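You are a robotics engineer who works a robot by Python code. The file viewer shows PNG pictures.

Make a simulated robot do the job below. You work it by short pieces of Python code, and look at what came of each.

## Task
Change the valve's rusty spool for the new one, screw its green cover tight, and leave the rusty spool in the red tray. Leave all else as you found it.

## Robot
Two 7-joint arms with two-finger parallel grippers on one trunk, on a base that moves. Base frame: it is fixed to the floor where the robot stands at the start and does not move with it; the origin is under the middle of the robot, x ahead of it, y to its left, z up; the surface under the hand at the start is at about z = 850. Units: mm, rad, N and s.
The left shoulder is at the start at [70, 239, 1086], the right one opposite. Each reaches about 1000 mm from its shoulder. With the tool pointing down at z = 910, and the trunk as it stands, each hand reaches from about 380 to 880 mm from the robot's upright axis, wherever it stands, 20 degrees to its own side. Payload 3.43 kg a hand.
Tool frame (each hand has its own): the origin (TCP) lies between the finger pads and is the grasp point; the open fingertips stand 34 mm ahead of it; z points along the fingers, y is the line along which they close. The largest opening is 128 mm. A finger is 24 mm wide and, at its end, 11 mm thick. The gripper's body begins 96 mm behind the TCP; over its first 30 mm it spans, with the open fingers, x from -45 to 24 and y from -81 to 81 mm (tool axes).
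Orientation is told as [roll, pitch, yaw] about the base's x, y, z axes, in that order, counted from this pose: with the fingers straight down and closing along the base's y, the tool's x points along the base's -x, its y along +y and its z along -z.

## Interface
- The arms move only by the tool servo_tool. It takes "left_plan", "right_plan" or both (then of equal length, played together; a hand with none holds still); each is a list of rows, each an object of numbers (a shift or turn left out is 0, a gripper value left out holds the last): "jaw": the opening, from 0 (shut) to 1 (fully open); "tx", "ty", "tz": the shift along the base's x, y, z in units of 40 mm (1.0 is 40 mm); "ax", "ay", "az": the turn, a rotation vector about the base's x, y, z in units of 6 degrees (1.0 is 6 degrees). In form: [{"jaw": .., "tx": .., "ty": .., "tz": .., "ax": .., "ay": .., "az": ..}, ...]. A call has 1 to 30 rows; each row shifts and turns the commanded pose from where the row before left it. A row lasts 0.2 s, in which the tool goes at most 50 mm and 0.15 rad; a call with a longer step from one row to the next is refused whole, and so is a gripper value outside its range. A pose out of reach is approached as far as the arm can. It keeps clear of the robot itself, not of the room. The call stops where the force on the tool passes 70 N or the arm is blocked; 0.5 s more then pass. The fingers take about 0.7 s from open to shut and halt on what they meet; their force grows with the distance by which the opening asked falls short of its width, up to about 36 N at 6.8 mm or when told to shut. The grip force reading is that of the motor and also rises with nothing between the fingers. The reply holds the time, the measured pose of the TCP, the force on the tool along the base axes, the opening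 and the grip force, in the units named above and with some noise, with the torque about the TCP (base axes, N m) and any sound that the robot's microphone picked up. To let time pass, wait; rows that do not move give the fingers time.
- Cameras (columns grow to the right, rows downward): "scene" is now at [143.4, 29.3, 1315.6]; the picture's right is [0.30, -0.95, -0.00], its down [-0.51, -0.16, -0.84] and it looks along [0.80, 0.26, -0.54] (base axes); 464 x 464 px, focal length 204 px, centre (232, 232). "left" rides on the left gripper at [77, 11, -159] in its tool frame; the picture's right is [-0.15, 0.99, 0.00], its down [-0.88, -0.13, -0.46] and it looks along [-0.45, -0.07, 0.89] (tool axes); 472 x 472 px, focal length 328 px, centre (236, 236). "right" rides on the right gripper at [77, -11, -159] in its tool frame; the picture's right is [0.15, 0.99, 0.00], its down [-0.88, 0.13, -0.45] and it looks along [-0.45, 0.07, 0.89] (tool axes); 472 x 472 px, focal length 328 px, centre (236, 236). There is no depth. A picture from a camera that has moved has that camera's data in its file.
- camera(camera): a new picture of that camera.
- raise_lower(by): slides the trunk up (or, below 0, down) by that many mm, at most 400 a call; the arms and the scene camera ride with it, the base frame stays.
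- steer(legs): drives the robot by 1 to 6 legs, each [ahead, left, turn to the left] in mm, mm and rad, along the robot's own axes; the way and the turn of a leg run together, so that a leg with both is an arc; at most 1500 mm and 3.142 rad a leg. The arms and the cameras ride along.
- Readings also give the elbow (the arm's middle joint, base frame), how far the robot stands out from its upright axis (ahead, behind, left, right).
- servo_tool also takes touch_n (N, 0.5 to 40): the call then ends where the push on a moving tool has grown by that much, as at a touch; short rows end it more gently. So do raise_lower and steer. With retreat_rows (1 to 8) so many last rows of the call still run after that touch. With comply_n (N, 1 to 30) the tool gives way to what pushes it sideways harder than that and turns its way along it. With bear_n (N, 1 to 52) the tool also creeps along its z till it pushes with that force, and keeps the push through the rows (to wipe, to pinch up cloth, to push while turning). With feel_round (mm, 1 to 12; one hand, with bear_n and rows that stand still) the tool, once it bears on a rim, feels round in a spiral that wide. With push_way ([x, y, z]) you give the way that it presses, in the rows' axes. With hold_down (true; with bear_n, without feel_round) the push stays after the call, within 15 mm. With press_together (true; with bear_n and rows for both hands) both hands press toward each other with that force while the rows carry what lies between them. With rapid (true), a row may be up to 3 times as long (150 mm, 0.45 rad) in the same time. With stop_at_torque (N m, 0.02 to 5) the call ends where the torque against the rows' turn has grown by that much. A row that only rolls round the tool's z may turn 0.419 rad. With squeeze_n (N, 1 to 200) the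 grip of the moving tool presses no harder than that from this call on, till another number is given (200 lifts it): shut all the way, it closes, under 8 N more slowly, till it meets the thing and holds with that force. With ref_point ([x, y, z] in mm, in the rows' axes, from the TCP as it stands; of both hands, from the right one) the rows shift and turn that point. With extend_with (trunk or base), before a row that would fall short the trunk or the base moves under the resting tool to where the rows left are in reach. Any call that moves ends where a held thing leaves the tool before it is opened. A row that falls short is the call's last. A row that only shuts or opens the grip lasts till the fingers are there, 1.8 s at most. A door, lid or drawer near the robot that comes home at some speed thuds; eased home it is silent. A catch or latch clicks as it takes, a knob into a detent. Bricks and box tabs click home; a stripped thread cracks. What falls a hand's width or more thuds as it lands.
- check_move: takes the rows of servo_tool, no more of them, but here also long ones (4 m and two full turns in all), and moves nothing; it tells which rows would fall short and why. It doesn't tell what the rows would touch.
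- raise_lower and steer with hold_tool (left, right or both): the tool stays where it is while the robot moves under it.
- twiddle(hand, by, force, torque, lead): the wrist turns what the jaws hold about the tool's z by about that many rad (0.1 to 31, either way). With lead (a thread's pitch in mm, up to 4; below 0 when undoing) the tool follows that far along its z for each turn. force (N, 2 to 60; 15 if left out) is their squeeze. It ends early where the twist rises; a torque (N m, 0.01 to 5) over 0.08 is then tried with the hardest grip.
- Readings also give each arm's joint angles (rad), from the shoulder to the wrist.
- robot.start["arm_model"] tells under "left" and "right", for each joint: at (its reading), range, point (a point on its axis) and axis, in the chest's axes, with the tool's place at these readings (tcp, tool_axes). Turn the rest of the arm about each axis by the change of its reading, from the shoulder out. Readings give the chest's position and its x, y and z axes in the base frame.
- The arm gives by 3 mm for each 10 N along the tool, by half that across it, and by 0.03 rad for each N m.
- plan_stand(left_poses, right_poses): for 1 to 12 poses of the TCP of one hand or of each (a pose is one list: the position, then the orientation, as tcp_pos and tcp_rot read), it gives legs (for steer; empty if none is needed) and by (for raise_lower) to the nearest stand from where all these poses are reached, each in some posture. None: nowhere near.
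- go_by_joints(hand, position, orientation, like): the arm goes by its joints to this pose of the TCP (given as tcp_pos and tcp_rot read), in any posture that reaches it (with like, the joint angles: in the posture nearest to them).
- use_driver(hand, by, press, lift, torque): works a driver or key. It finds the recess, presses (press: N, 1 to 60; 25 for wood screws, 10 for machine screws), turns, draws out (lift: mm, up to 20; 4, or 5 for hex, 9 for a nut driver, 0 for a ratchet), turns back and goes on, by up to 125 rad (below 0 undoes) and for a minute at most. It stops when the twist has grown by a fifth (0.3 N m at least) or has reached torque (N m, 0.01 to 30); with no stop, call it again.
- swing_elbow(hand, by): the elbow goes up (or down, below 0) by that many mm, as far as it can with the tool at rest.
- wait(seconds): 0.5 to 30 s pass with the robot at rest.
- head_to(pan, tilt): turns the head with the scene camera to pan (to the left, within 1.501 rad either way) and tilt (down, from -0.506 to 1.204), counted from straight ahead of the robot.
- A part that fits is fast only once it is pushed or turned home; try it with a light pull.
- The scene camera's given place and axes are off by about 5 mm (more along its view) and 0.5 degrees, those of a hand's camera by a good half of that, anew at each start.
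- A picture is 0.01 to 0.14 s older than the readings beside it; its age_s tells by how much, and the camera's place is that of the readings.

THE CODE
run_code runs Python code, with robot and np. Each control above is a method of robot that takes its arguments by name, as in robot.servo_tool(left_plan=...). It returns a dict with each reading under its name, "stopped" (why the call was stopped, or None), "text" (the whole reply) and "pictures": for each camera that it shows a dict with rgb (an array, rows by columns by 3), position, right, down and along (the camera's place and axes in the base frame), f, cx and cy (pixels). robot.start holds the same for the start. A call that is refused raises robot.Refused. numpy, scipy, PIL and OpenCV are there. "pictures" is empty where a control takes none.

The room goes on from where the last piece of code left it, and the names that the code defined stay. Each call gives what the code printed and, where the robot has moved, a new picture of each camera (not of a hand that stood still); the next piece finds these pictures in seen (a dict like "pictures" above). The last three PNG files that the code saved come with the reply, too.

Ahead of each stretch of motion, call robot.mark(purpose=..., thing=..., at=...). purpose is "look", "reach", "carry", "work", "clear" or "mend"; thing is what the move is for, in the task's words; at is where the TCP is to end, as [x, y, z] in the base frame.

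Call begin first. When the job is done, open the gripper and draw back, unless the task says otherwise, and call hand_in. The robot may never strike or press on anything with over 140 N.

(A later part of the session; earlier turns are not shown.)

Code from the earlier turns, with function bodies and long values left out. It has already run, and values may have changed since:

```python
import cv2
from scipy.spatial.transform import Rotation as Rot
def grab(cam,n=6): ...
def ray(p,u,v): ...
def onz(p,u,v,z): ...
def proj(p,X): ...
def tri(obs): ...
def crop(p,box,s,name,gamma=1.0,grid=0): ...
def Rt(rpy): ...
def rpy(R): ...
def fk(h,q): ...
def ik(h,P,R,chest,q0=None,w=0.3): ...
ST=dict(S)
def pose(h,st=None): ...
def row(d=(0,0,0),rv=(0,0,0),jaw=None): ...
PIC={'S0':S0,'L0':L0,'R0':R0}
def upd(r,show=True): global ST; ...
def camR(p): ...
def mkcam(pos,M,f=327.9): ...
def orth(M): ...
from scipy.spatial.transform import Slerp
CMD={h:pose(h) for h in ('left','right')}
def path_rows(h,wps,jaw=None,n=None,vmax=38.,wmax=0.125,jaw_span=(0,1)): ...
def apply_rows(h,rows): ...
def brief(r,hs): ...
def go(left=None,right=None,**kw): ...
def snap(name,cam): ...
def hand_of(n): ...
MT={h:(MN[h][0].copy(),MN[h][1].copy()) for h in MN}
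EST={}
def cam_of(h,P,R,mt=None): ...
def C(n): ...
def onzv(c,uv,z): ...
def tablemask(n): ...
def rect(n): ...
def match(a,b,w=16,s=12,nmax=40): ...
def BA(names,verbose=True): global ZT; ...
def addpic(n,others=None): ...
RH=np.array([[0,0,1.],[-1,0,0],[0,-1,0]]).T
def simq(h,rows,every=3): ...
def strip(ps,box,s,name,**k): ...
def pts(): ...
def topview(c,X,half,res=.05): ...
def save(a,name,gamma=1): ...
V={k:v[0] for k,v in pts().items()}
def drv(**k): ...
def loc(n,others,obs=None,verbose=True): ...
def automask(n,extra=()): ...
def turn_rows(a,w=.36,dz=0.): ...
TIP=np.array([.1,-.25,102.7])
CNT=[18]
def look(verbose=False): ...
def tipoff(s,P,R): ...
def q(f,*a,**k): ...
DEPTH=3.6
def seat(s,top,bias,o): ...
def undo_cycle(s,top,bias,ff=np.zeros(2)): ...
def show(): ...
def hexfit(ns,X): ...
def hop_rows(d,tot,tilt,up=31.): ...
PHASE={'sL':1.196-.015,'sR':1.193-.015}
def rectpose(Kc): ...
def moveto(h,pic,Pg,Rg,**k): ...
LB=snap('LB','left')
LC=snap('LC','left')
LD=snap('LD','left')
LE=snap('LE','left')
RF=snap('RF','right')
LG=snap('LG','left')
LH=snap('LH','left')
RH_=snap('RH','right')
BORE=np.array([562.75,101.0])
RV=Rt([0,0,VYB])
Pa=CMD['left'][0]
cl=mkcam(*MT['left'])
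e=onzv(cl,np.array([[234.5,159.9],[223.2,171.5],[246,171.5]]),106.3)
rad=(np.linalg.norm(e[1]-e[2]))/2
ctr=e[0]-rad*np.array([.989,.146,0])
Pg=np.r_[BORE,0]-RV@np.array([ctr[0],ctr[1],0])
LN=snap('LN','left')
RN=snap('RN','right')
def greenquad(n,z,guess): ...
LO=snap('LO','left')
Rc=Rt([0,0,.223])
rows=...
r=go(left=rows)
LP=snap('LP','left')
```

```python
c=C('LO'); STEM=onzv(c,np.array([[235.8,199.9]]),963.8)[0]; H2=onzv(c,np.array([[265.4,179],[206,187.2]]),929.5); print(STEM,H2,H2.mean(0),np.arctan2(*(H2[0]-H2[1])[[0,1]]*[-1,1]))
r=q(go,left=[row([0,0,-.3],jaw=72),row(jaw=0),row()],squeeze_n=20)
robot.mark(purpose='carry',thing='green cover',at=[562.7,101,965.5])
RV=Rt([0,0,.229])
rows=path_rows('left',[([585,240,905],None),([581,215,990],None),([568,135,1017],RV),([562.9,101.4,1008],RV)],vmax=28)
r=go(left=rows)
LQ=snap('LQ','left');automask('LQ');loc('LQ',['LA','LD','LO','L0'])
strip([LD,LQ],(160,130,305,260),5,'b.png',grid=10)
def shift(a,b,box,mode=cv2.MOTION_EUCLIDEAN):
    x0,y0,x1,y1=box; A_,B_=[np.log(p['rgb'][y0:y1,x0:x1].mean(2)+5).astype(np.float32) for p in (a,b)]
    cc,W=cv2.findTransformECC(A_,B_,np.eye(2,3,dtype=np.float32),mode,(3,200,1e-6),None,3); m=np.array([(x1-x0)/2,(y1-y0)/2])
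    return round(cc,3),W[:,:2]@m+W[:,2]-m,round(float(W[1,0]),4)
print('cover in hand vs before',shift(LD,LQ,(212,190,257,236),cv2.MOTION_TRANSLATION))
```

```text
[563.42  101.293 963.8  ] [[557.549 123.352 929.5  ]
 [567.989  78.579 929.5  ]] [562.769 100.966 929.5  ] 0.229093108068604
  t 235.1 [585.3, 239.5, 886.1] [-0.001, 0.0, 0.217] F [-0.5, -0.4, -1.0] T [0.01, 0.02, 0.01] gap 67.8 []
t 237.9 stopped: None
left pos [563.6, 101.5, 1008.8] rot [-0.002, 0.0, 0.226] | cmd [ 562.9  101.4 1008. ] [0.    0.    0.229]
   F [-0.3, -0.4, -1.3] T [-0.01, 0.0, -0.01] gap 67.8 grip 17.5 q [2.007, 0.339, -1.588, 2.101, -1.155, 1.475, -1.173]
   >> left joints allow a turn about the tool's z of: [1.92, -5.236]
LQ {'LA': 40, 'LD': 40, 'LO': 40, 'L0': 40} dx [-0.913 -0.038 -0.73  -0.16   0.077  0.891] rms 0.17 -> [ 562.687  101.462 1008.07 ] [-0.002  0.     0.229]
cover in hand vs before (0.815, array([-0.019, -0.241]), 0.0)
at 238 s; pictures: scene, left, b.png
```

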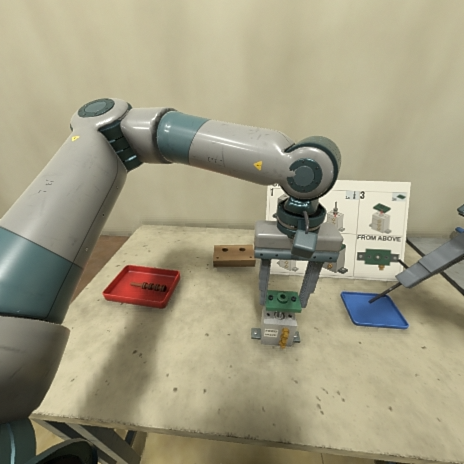

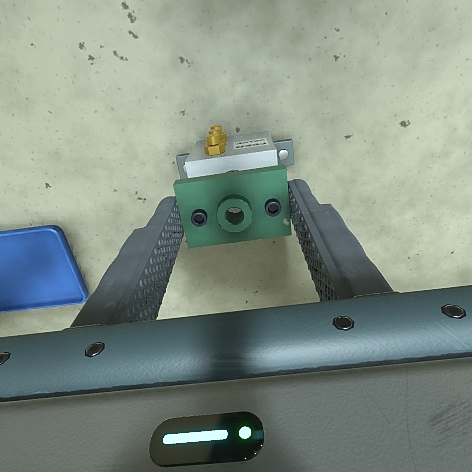

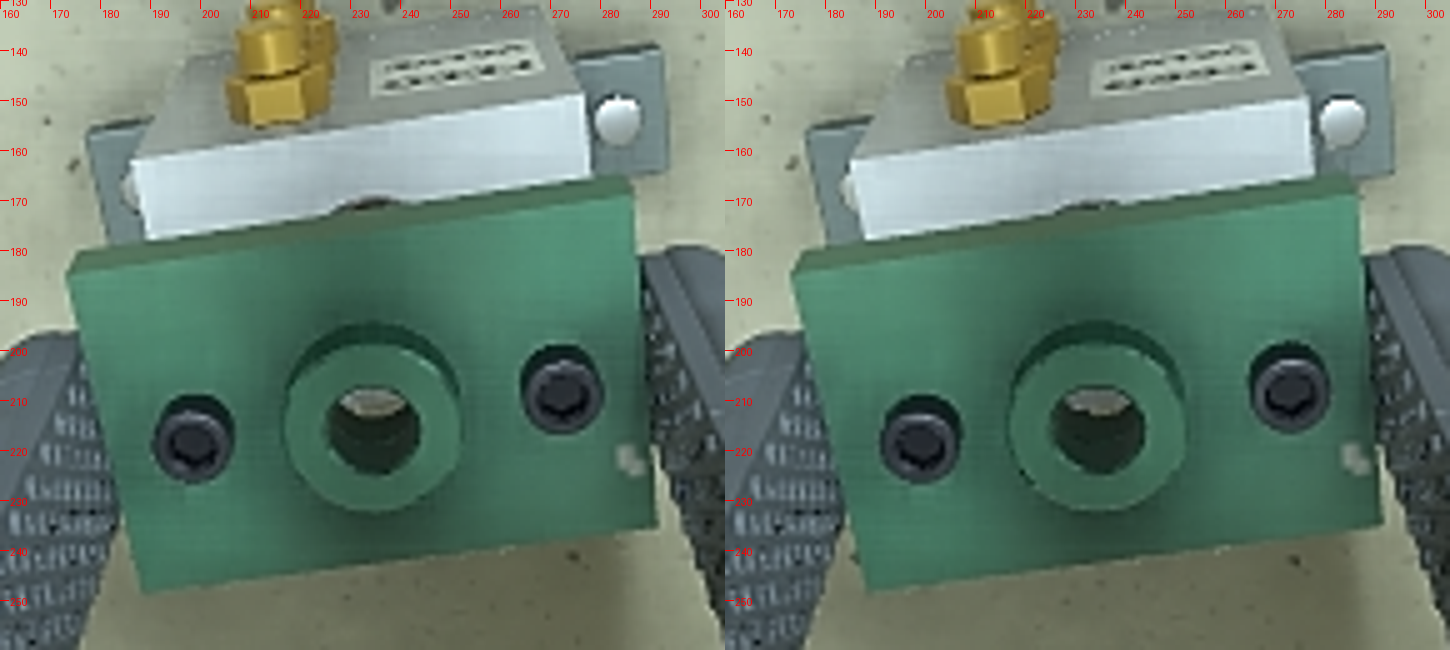

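```python
rows=[row([.5,-.25,-3],[.002,0,0]),row([0,0,-3])]+[row([0,0,-z]) for z in (1.5,1.5,1.5,2,3,4,5)]+[row([-.15,-.1,-z]) for z in (5,4)]+[row([0,0,-3])]
r=q(go,left=rows,touch_n=5)
LR=snap('LR','left');automask('LR');P,R=loc('LR',['LB','LC','LF','LN'])
if not r['stopped']:
    Pg=np.array([562.9,100.95,P[2]-1]); print(Pg-P,.229-rpy(R)[2])
    rows=moveto('left','LR',Pg,RV,n=1)+[row([0,0,-1.])]*8
    r=q(go,left=rows,touch_n=4)
    LS=snap('LS','left');automask('LS');P,R=loc('LS',['LB','LC','LF','LN'])
    strip([LC,LS],(160,130,305,260),5,'b.png',grid=10)
```

```text
t 240.8 [563.6, 100.8, 972.7] [-0.002, 0.0, 0.226] F [-1.0, -0.6, -1.0] T [0.0, 0.0, -0.04] gap 67.8 []
LR {'LB': 40, 'LC': 40, 'LF': 40, 'LN': 40} dx [-0.056 -0.494 -0.629  0.031  0.415  0.771] rms 0.18 -> [563.544 100.306 972.071] [-0.002  0.001  0.229]
[-0.644  0.644 -1.   ] 0.0004313836231637225
  t 242.9 [563.7, 99.8, 966.8] [0.002, -0.007, 0.23] F [0.4, 1.2, -0.2] T [0.0, -0.01, 0.04] gap 67.8 ["stopped in row 8 (left hand): the force on the tool changed by as much as was asked; the commanded pose now lies on the row's line, as far along as the tool got"]
LS {'LB': 40, 'LC': 40, 'LF': 40, 'LN': 40} dx [-1.196  0.276 -0.398 -0.434  0.252 -0.111] rms 0.18 -> [562.504 100.076 966.402] [ 0.001 -0.006  0.23 ]
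at 243 s; pictures: scene, left, b.png
```

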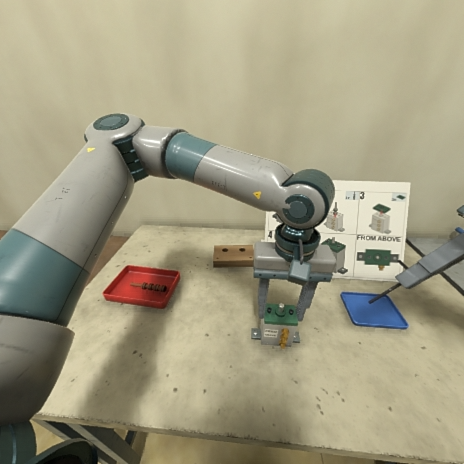

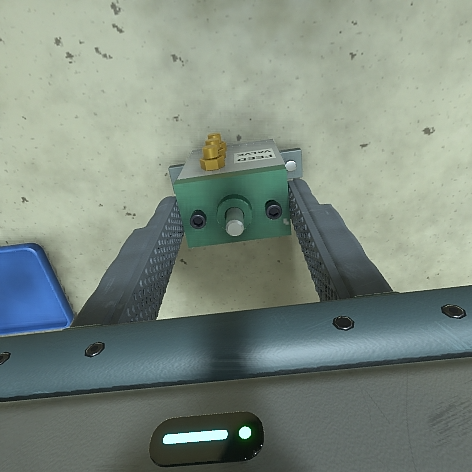

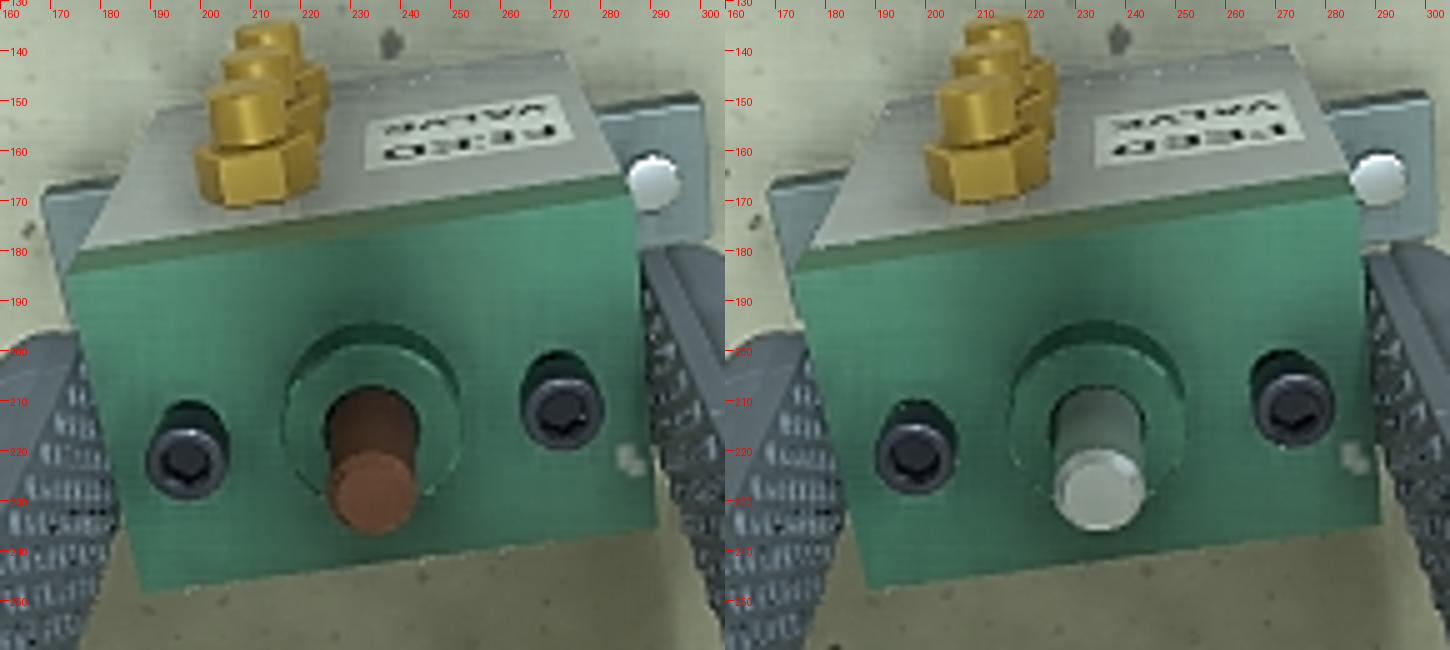

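```python
r=q(go,left=[row([0,.75,-.2]),row()])
LT=snap('LT','left');automask('LT');P,R=loc('LT',['LB','LC','LF','LN']); print(P+R@[.15,0,31])
strip([LC,LT],(160,130,305,260),5,'b.png',grid=10)
print(shift(LC,LT,(196,133,300,160)))
```

```text
t 244.1 [562.4, 101.2, 966.7] [0.0, -0.007, 0.23] F [0.0, -0.9, -1.4] T [-0.05, -0.01, -0.02] gap 67.8 []
LT {'LB': 40, 'LC': 40, 'LF': 40, 'LN': 40} dx [ 0.333  0.442 -0.242 -0.646  0.48  -0.25 ] rms 0.18 -> [562.733 101.642 966.458] [-0.002 -0.005  0.229]
[562.748 101.591 935.458]
(0.516, array([ 0.249, -2.001]), 0.0035)
at 244 s; pictures: scene, b.png
```

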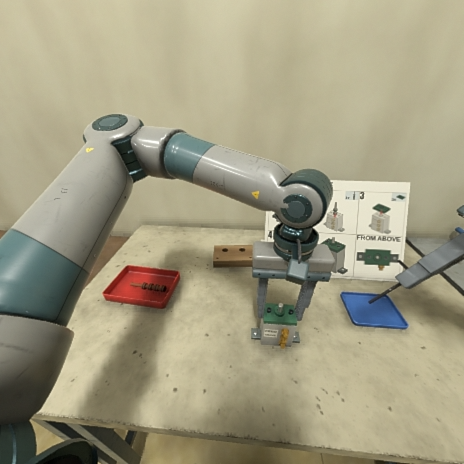

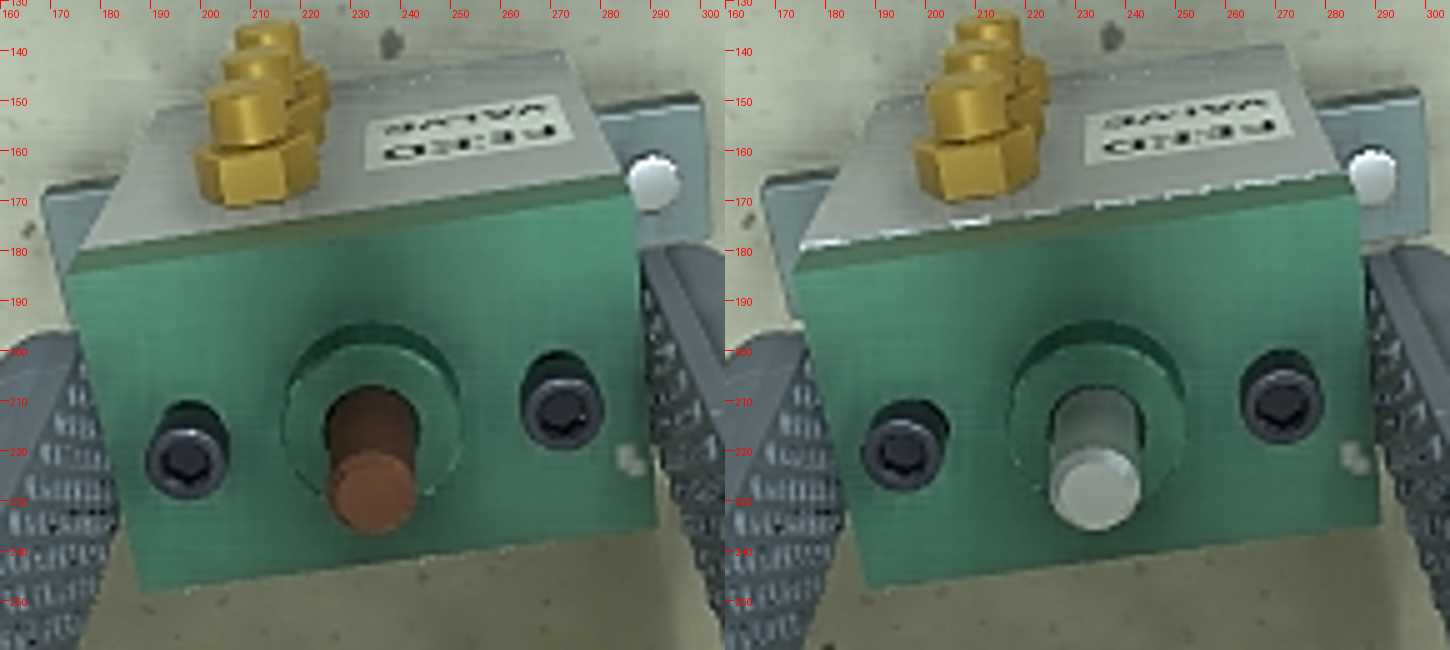

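```python
robot.mark(purpose='clear',thing='green cover',at=[653,267,1000])
r=q(go,left=[row([0,-.4,-.5]),row(jaw=84),row()],squeeze_n=200)
LU=snap('LU','left');RU=snap('RU','right');automask('LU');P,R=loc('LU',['LB','LC','LF','LN'])
ims=[]
for n in ('LB','LU'):
    ro=[]
    for k in ('sL','sR'):
        X=V[k]+[0,0,4.6]; a=topview(C(n),X,8,.04); a[200,:]=[255,0,0]; a[:,200]=[255,0,0]; ro.append(a)
    ims.append(np.hstack(ro))
save(np.vstack(ims)*1.6,'a.png',.8)
strip([LB,LU],(160,130,305,260),5,'b.png',grid=10)
```

```text
t 245.2 [561.6, 102.2, 965.7] [0.001, -0.005, 0.227] F [0.0, 0.1, -0.3] T [-0.01, 0.0, -0.02] gap 83.6 []
LU {'LB': 40, 'LC': 40, 'LF': 40, 'LN': 40} dx [ 0.674  0.314 -0.09  -0.567  0.184  0.685] rms 0.18 -> [562.274 102.514 965.61 ] [-0.001 -0.004  0.229]
at 245 s; pictures: scene, left, a.png, b.png
```

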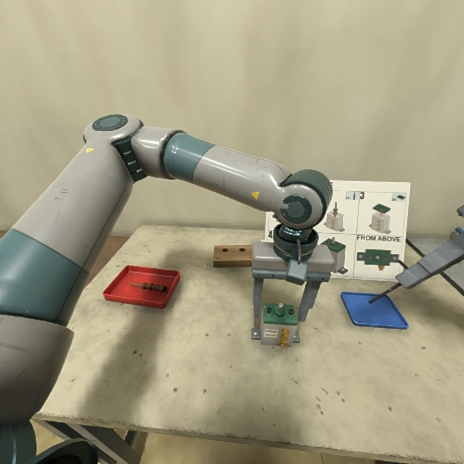

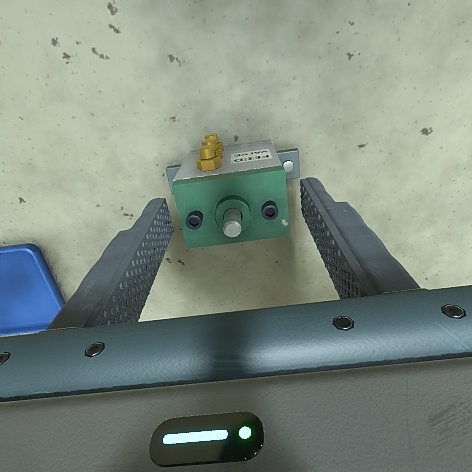

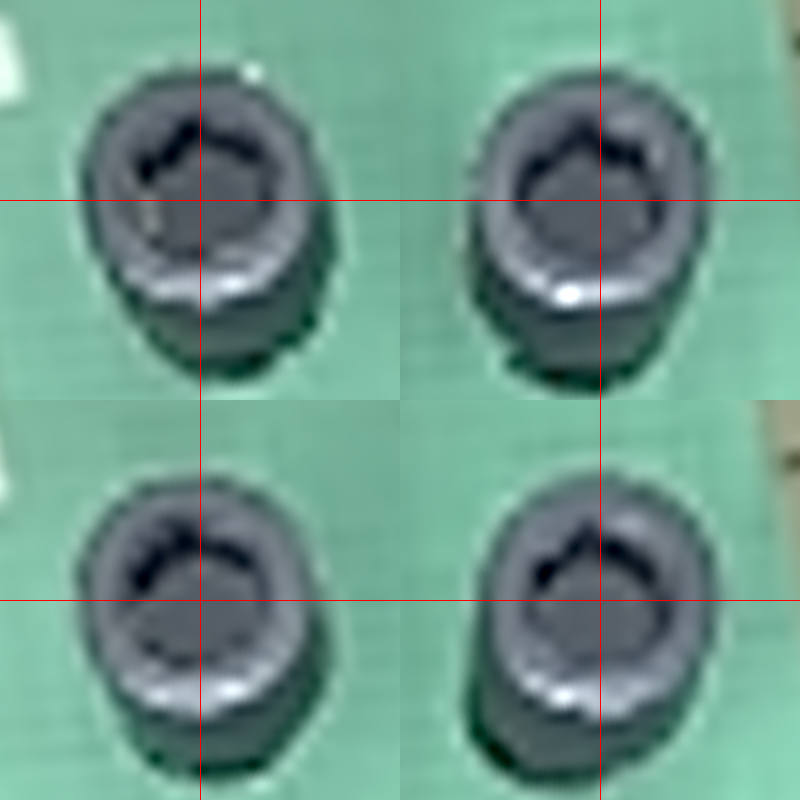

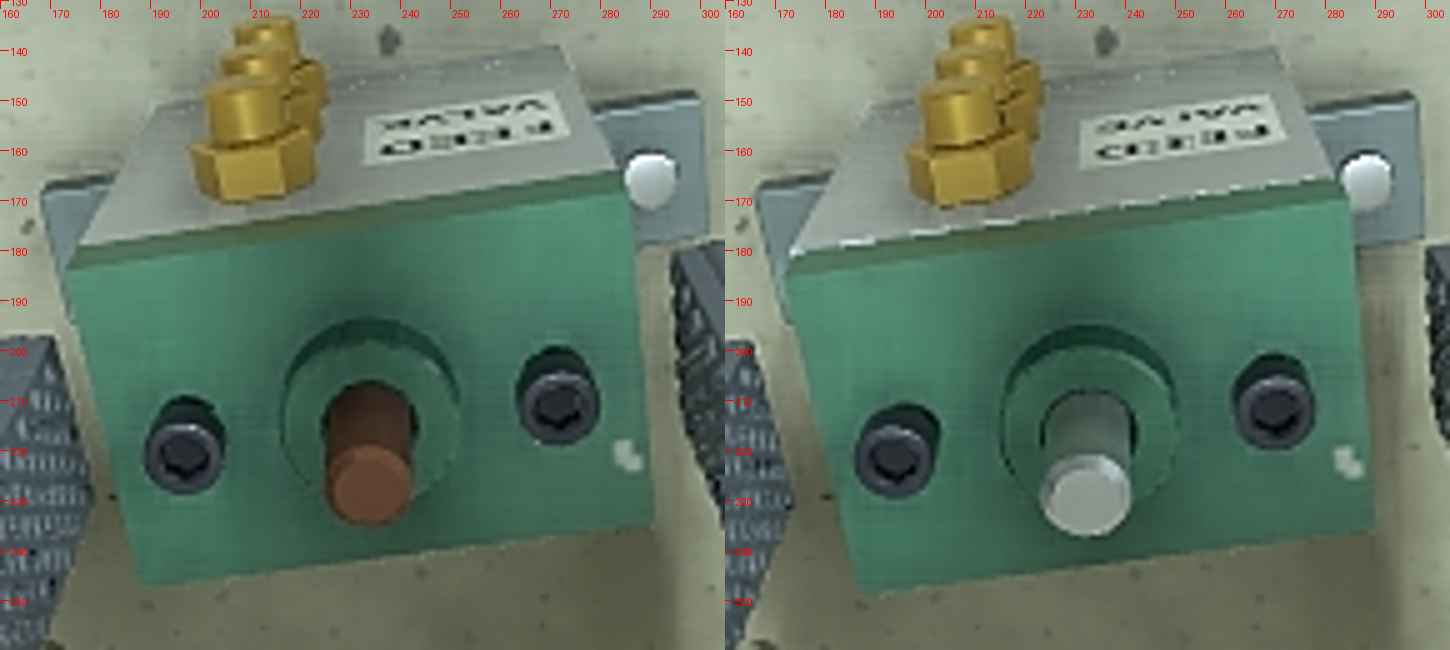

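```python
CMD['left']=EST['LU']; Pa,Ra=CMD['left']; sl=Slerp([0,1],Rot.from_matrix([Ra,RH]))
ll=path_rows('left',[(Pa+[0,0,48],Ra),([615,200,1032],sl(.38).as_matrix()),([654,267,1000],RH)],jaw=30,jaw_span=(.2,.9),wmax=.135,vmax=30)
CMD['right']=EST['RH']; Pa,Ra=CMD['right']
Rg=Rt([0,0,1.19]); Pg=V['sR']+[.3,0,3.7+5]-Rg@TIP
rr=path_rows('right',[(Pg+[3,-14,22],Rg),(Pg,Rg)],vmax=30)+[row()]
rr=[row()]*(len(ll)+1-len(rr))+rr; ll+=[row()]
ck=robot.check_move(left_plan=ll,right_plan=rr)['text'];print(len(ll),sum(1 for x in rr if x['ty']!=0),ck)
if ck.startswith('every'):
    robot.mark(purpose='carry',thing='hex key to the right screw',at=Pg.tolist())
    r=go(left=ll,right=rr)
    COV=[]
    P,R,n=look(True);o=tipoff('sR',P,R);print(o); show()
```

```text
20 10 every row is in reach
t 250.3 stopped: None
left pos [654.9, 264.8, 999.1] rot [0.026, 1.567, 1.591] | cmd [ 654.  267. 1000.] [-1.571  1.571  0.   ]
   F [-0.1, 0.3, -0.8] T [-0.03, 0.01, -0.01] gap 30.8 grip 0.0 q [1.155, 1.18, -1.286, 1.974, -0.161, 0.799, -1.613]
right pos [569.2, 79.3, 1058.4] rot [-0.001, 0.0, 1.191] | cmd [ 567.914   78.829 1057.588] [-0.    0.    1.19]
   F [0.7, -0.6, 0.0] T [0.01, 0.02, 0.03] gap 4.4 grip 35.6 q [1.874, 0.305, -1.311, 2.018, -1.155, 1.749, -2.546]
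   >> left joints allow a turn about the tool's z of: [2.269, -5.236]
   >> right joints allow a turn about the tool's z of: [6.283, -0.524]
R50 {'R14': 40, 'R11': 40, 'R1': 40, 'R5': 40, 'L0': 40} dx [-1.367  0.073 -0.052 -0.392  0.375 -0.084] rms 0.24 -> [ 567.833   79.373 1058.348] [-0.     0.002  1.191]
[0.185 0.369 9.46 ]
at 250 s; pictures: scene, right, left, b.png, a.png
```

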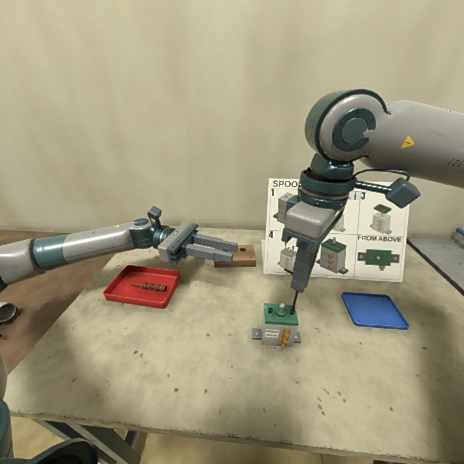

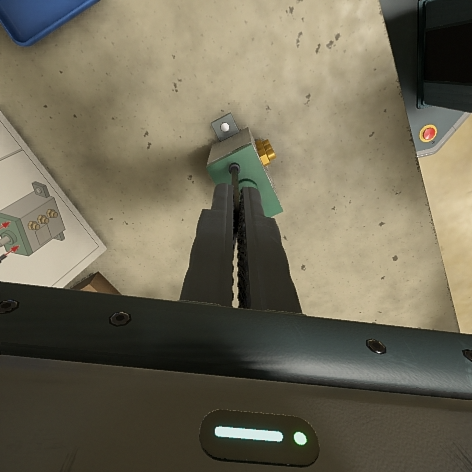

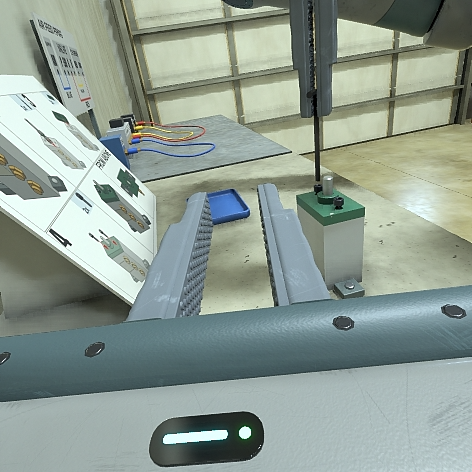

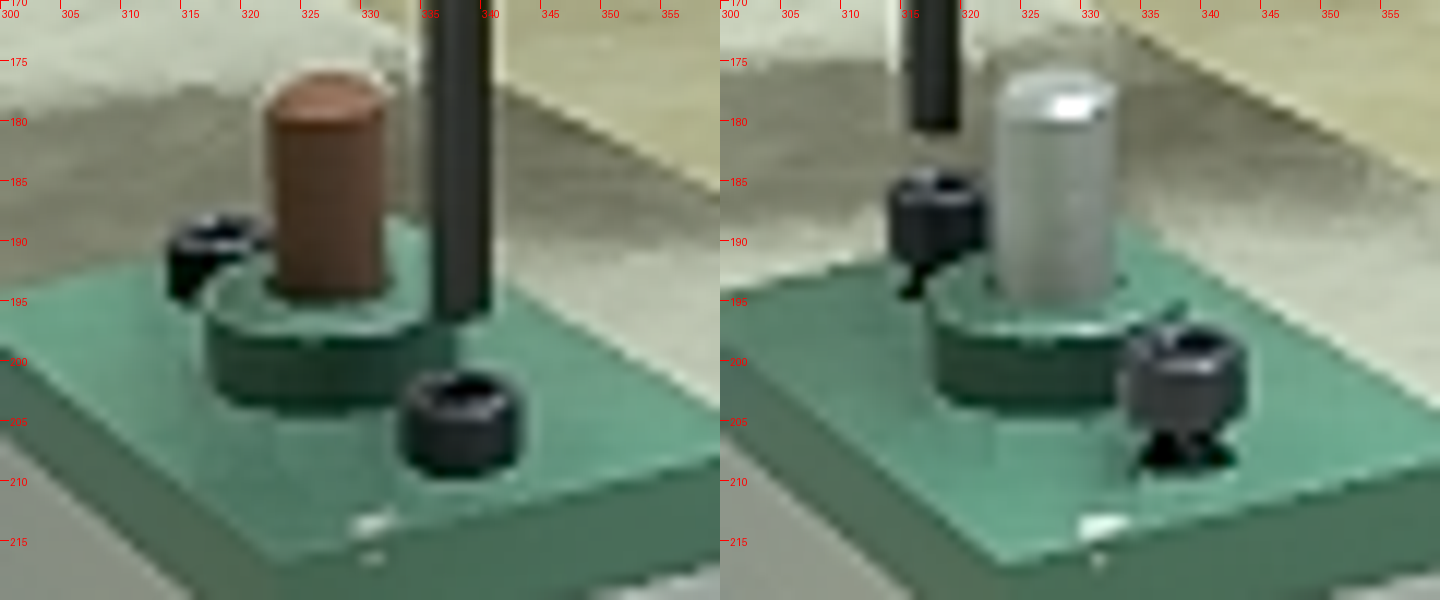

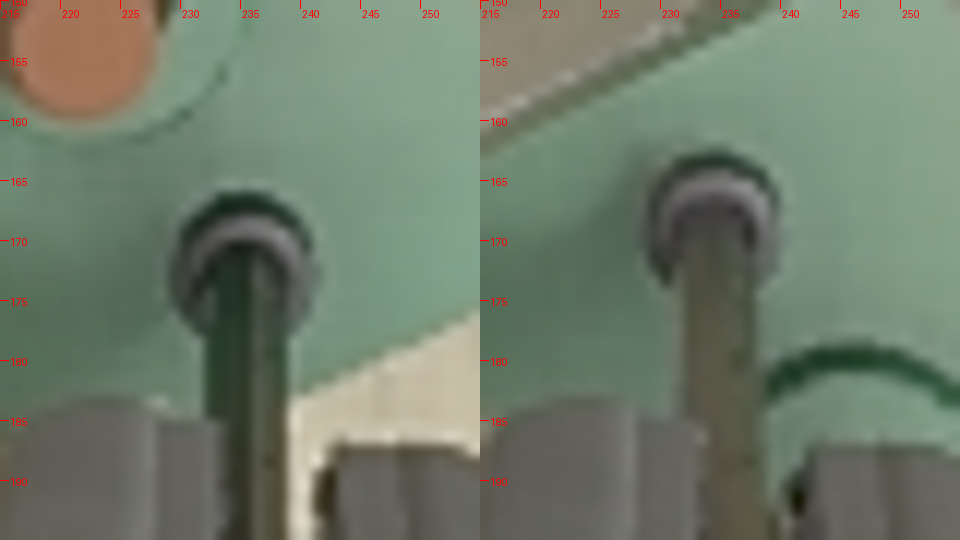

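```python
robot.mark(purpose='work',thing='right screw of the green cover',at=[567.8,78.6,1045.5])
top=3.7
ok,o=seat('sR',top,np.array([.25,-.15]),o)
if top-o[2]>.8:
    r=q(go,right=[row([0,0,-max(0,min(1.5,DEPTH-(top-o[2])))]),row(rv=[0,0,-.08]),row(rv=[0,0,-.12])]+turn_rows(-5.066,.3,dz=-.8),bear_n=7,stop_at_torque=.2)
    P,R,n=look();o=tipoff('sR',P,R);print('  end',o,'rise',round(o[2]+DEPTH,2))
show()
```

```text
t 251.7 [568.2, 79.2, 1048.2] [-0.005, 0.002, 1.19] F [-1.1, 0.2, 6.7] T [-0.04, 0.06, -0.01] gap 4.4 []
  seat [ 0.158 -0.175  0.132] depth 3.57
  t 256.6 [568.1, 80.4, 1047.5] [0.0, 0.0, 2.216] F [-0.2, -0.3, 6.9] T [-0.03, 0.02, 0.01] gap 4.4 []
  end [ 0.292  1.074 -0.76 ] rise 2.84
at 257 s; pictures: scene, right, b.png, a.png
```

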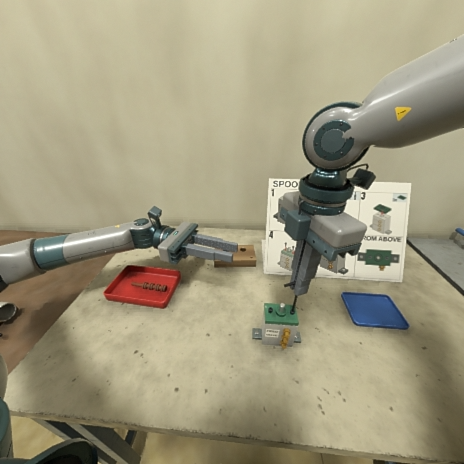

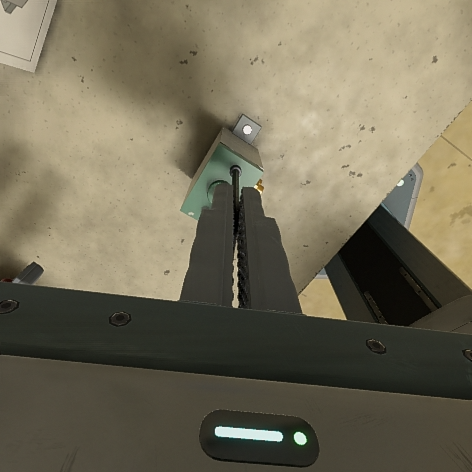

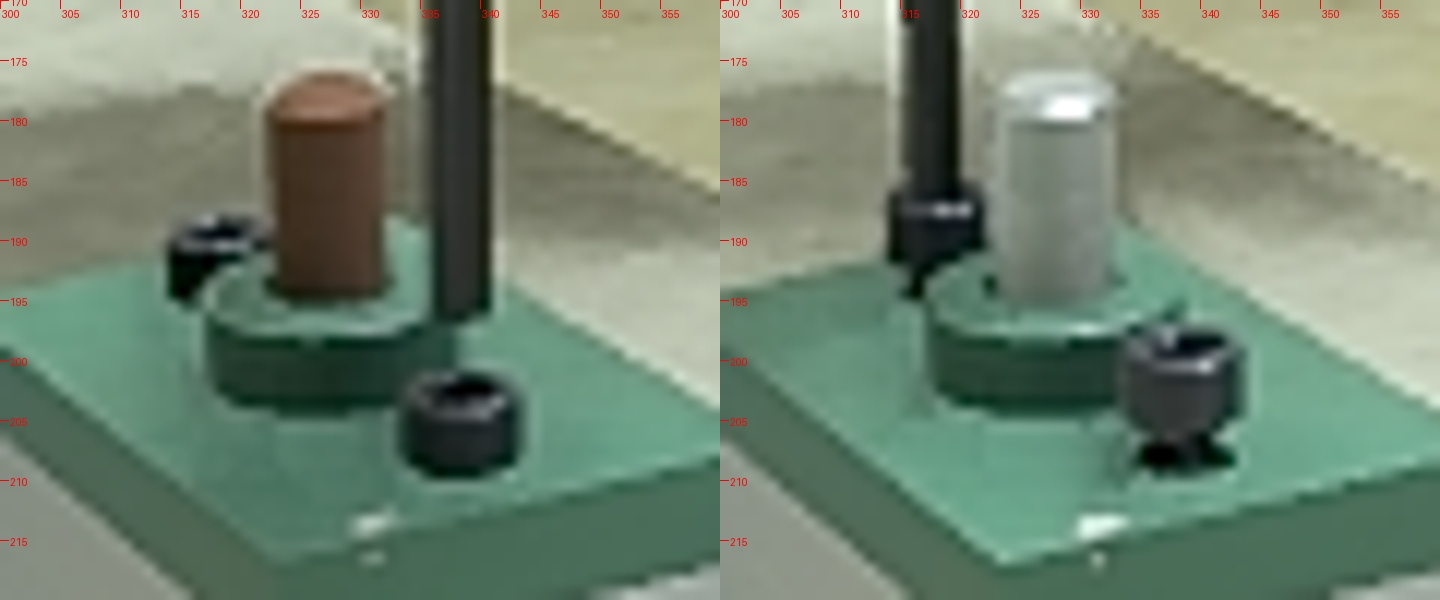

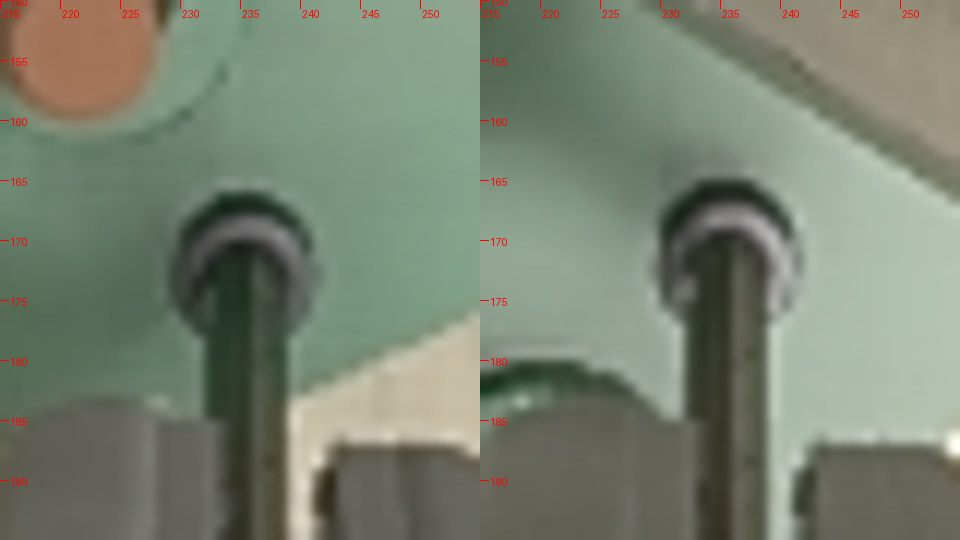

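```python
print('screw axis in tool',R.T@(V['sR']+[.4,0,-.76]-P))
q(go,right=[row([0,0,8])]+turn_rows(5.266,.41)+[row()])
P,R,n=look();o=tipoff('sR',P,R);print('  above',o)
strip([PIC['L50'],PIC['L'+n]],(300,160,350,210),14,'b.png',grid=5,gamma=.8);strip([PIC['R50'],PIC['R'+n]],(215,150,255,195),16,'a.png',grid=5,gamma=.7)
```

```text
screw axis in tool [  1.023   0.308 104.301]
  t 260.4 [566.7, 78.7, 1053.4] [-0.006, 0.002, 1.19] F [0.4, -0.1, 0.1] T [0.0, 0.02, 0.0] gap 4.4 []
  above [ 0.085 -0.394  4.277]
at 260 s; pictures: scene, right, left, b.png, a.png
```

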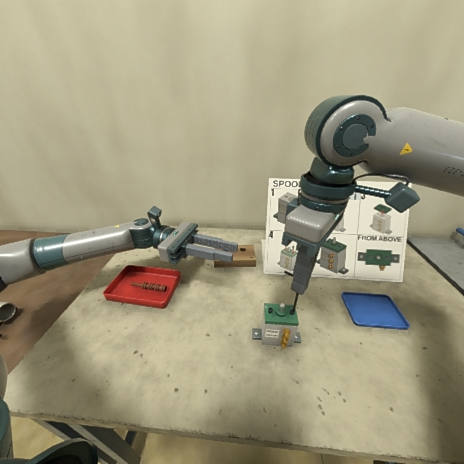

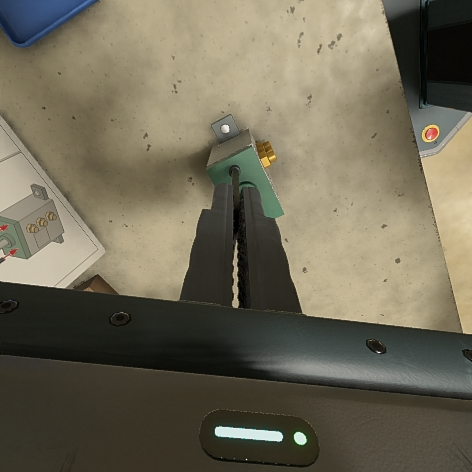

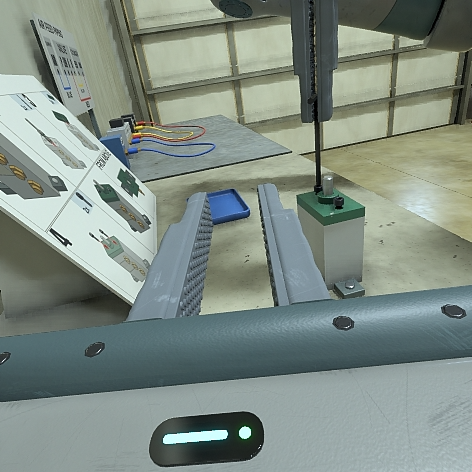

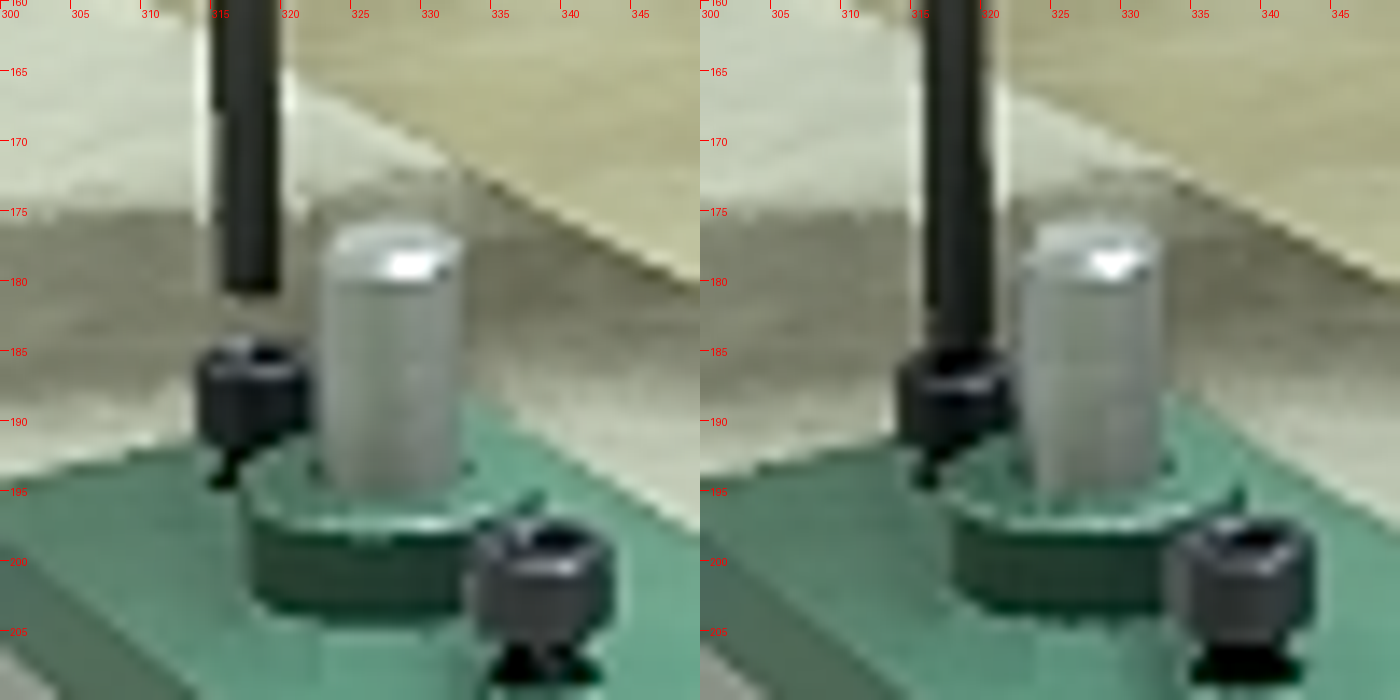

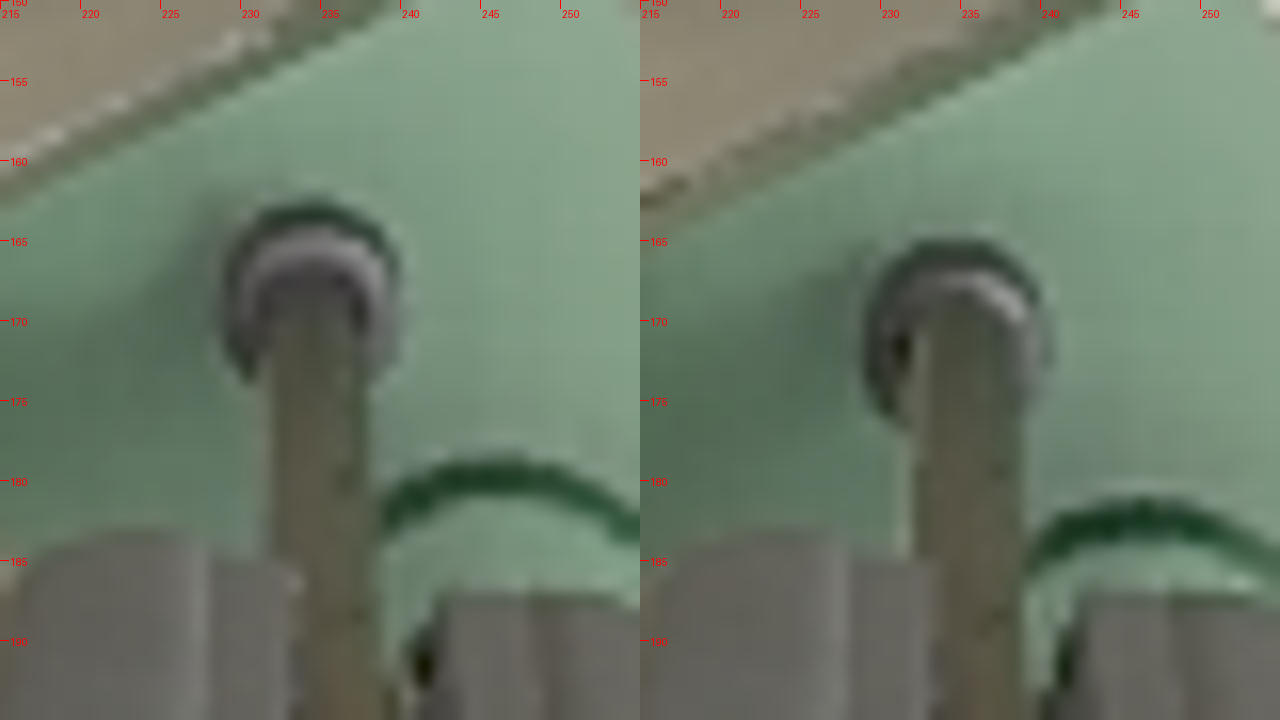

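```python
BIAS={'sR':np.array([.35,-.05]),'sL':np.array([.5,.18])}
TIP[:2]=[.9,.2]
def about_tip(rows,R):
    out=[]
    for r_ in rows:
        r_=dict(r_); Rn=Rot.from_rotvec([0,0,np.radians(6*r_['az'])]).as_matrix()@R
        d=(R-Rn)@np.r_[TIP[:2],0]; r_['tx']+=d[0]/40; r_['ty']+=d[1]/40; R=Rn; out.append(r_)
    return out
def go_tip(rows,**k):
    R=Rt([0,0,ST['right_tcp_rot'][2]])
    try: return q(go,right=about_tip(rows,R),**k)
    except robot.Refused as e: print('  (plain rows)'); return q(go,right=rows,**k)
def end_meas(s):
    P,R,n=look();o=tipoff(s,P,R)
    t=R.T@(V[s]+np.r_[BIAS[s],o[2]]-P); TIP[:2]=.3*TIP[:2]+.7*t[:2]
    print('  end',o,'rise',round(o[2]+DEPTH,2),'tip',t[:2]); return o[2]+DEPTH
def drive_stroke(s,top,o,ang=5.266,guard=.2):
    ok,o=seat(s,top,BIAS[s],o)
    if top-o[2]<.8: return None,None
    r=go_tip([row([0,0,-max(0,min(1.5,DEPTH-(top-o[2])))]),row(rv=[0,0,-.1])]+turn_rows(-ang+.1,.3,dz=-ang/6.28),bear_n=5,stop_at_torque=guard)
    return end_meas(s),r
def back(s,ang=5.266):
    go_tip([row([0,0,9.5])]+turn_rows(ang,.41)+[row()])
    P,R,n=look();o=tipoff(s,P,R);print('  above',o); return o
top=2.84; o=tipoff('sR',P,R); print(o)
for i in range(3):
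    t2,r=drive_stroke('sR',top,o)
    if t2 is None or r['stopped'] or top-t2<.6: print('check'); break
    top=t2
    if i<2: o=back('sR')
show()
```

```text
[-0.631 -0.968  4.276]
  t 261.7 [568.1, 80.7, 1047.9] [-0.004, 0.002, 1.189] F [-0.3, -0.7, 7.9] T [-0.05, 0.1, -0.01] gap 4.4 []
  seat [ 0.246  0.212 -0.811] depth 3.65
  t 266.5 [568.3, 79.1, 1046.4] [0.0, 0.003, 2.214] F [-0.3, -1.1, 4.6] T [-0.1, 0.06, 0.02] gap 4.4 []
  end [ 0.222  0.349 -1.709] rise 1.89 tip [1.296 0.337]
  t 270.1 [568.6, 79.1, 1053.8] [-0.001, -0.003, 1.192] F [-0.3, 0.5, -1.0] T [0.03, -0.02, -0.01] gap 4.4 []
  above [ 0.366 -0.172  5.057]
  t 271.2 [568.3, 78.9, 1047.1] [-0.003, -0.005, 1.19] F [0.3, -0.3, 8.6] T [-0.04, -0.02, 0.01] gap 4.4 []
  seat [ 0.135  0.092 -1.757] depth 3.65
  t 276.1 [566.4, 80.6, 1047.0] [-0.001, 0.001, 2.211] F [0.5, -0.9, 4.9] T [-0.03, -0.03, 0.02] gap 4.4 []
  end [-0.09   0.782 -2.527] rise 1.07 tip [2.107 0.441]
  t 279.7 [571.0, 79.3, 1054.2] [0.001, -0.002, 1.19] F [-0.4, 0.1, -0.7] T [0.0, 0.02, 0.02] gap 4.4 []
  above [ 0.694 -0.498  4.707]
  t 281.0 [570.2, 79.8, 1046.5] [0.001, -0.003, 1.188] F [-0.8, 0.6, 8.5] T [0.07, 0.06, -0.03] gap 4.4 []
  seat [ 0.218  0.224 -2.757] depth 3.83
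  t 285.9 [565.9, 80.9, 1043.8] [-0.006, -0.002, 2.213] F [-0.4, 0.6, 4.2] T [-0.02, 0.0, -0.03] gap 4.4 []
  end [-0.006  0.305 -3.612] rise -0.01 tip [2.326 0.326]
at 286 s; pictures: scene, right, left, b.png, a.png
```

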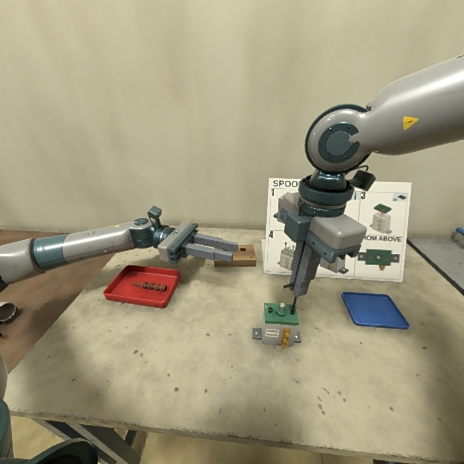

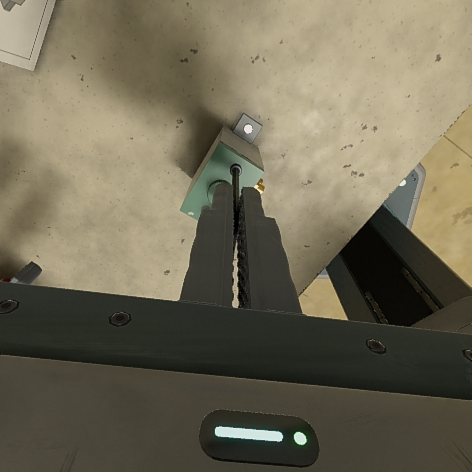

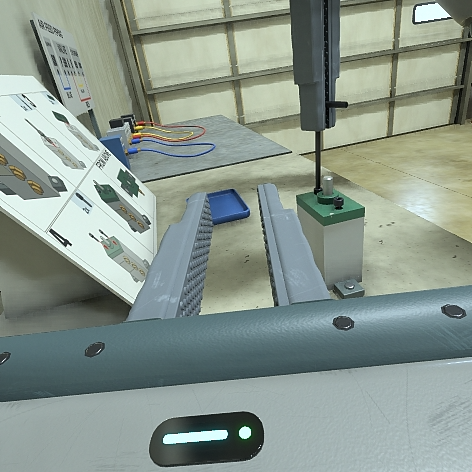

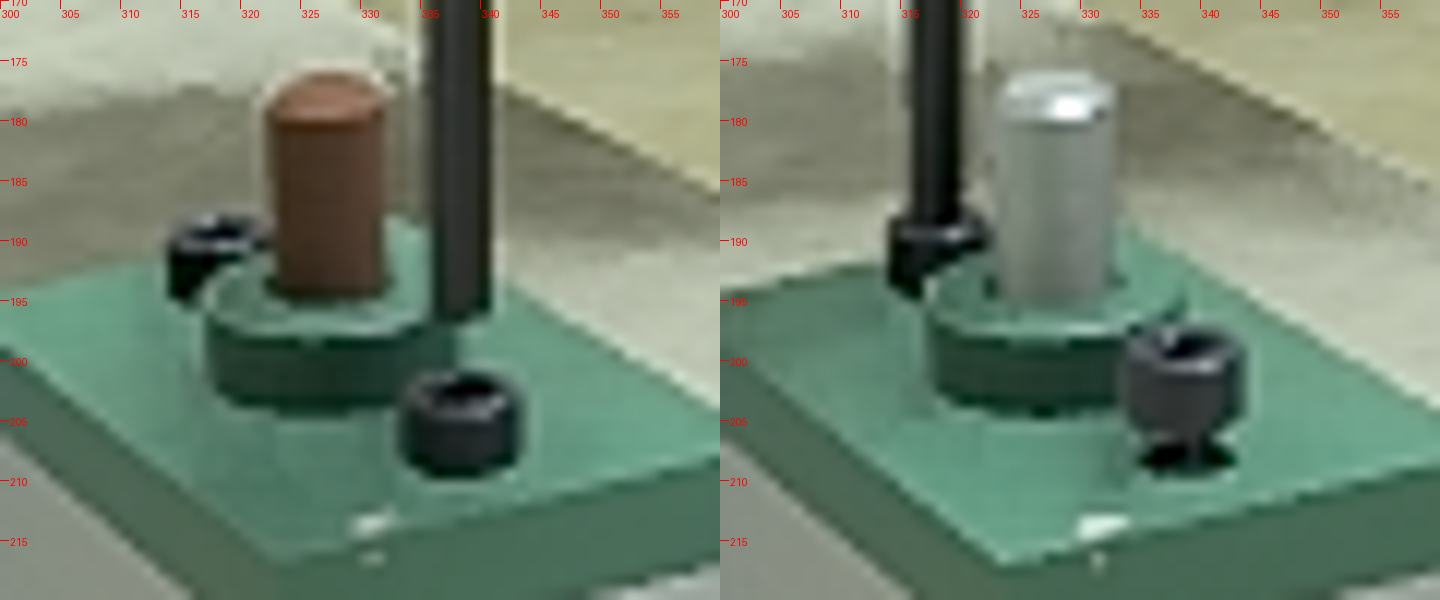

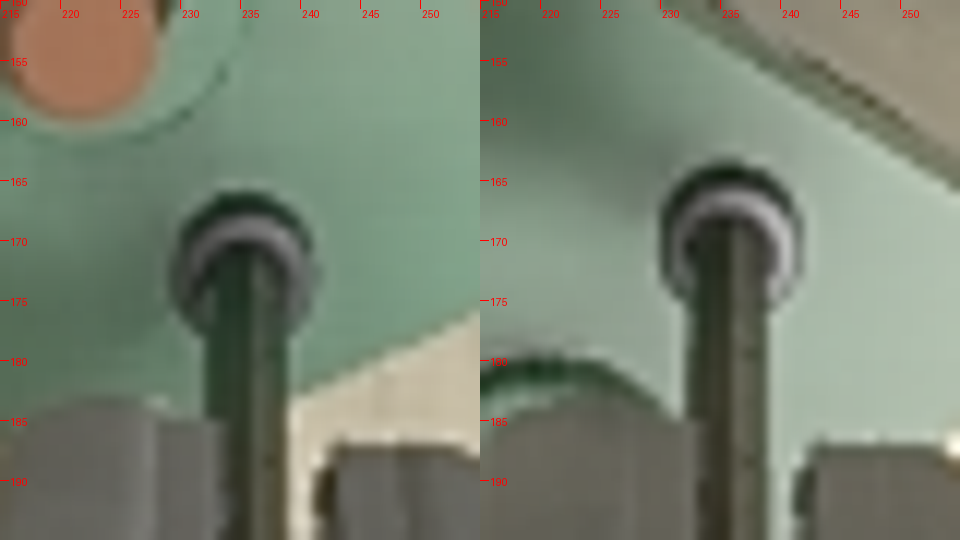

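```python
PHASE['sR']=2.213; TOPR=top
P,R=EST['R%d'%CNT[0]]; TIP[2]=104.1; TOPR+=.2
robot.mark(purpose='carry',thing='hex key to the left screw',at=[558.5,125,1056])
Rg=Rt([0,0,1.25]); Pg=V['sL']+np.r_[BIAS['sL'],3.7+7]-Rg@TIP
tot=1.25-(2.213-2*np.pi)
r=q(go,right=hop_rows(Pg-P,tot,rpy(R)[:2]*.4,up=35))
P,R,n=look(True);o=tipoff('sL',P,R);print(o); show()
```

```text
t 290.6 [560.5, 126.4, 1057.3] [-0.008, 0.001, 1.245] F [-0.2, 1.2, -0.5] T [0.01, 0.05, 0.01] gap 4.4 []
R62 {'R14': 40, 'R11': 40, 'R1': 40, 'R5': 40, 'L0': 40} dx [-0.303 -0.346  0.516  0.095  0.753 -0.64 ] rms 0.24 -> [ 560.197  126.054 1057.816] [-0.006  0.002  1.243]
[2.099 0.56  9.128]
at 291 s; pictures: scene, right, left, b.png, a.png
```

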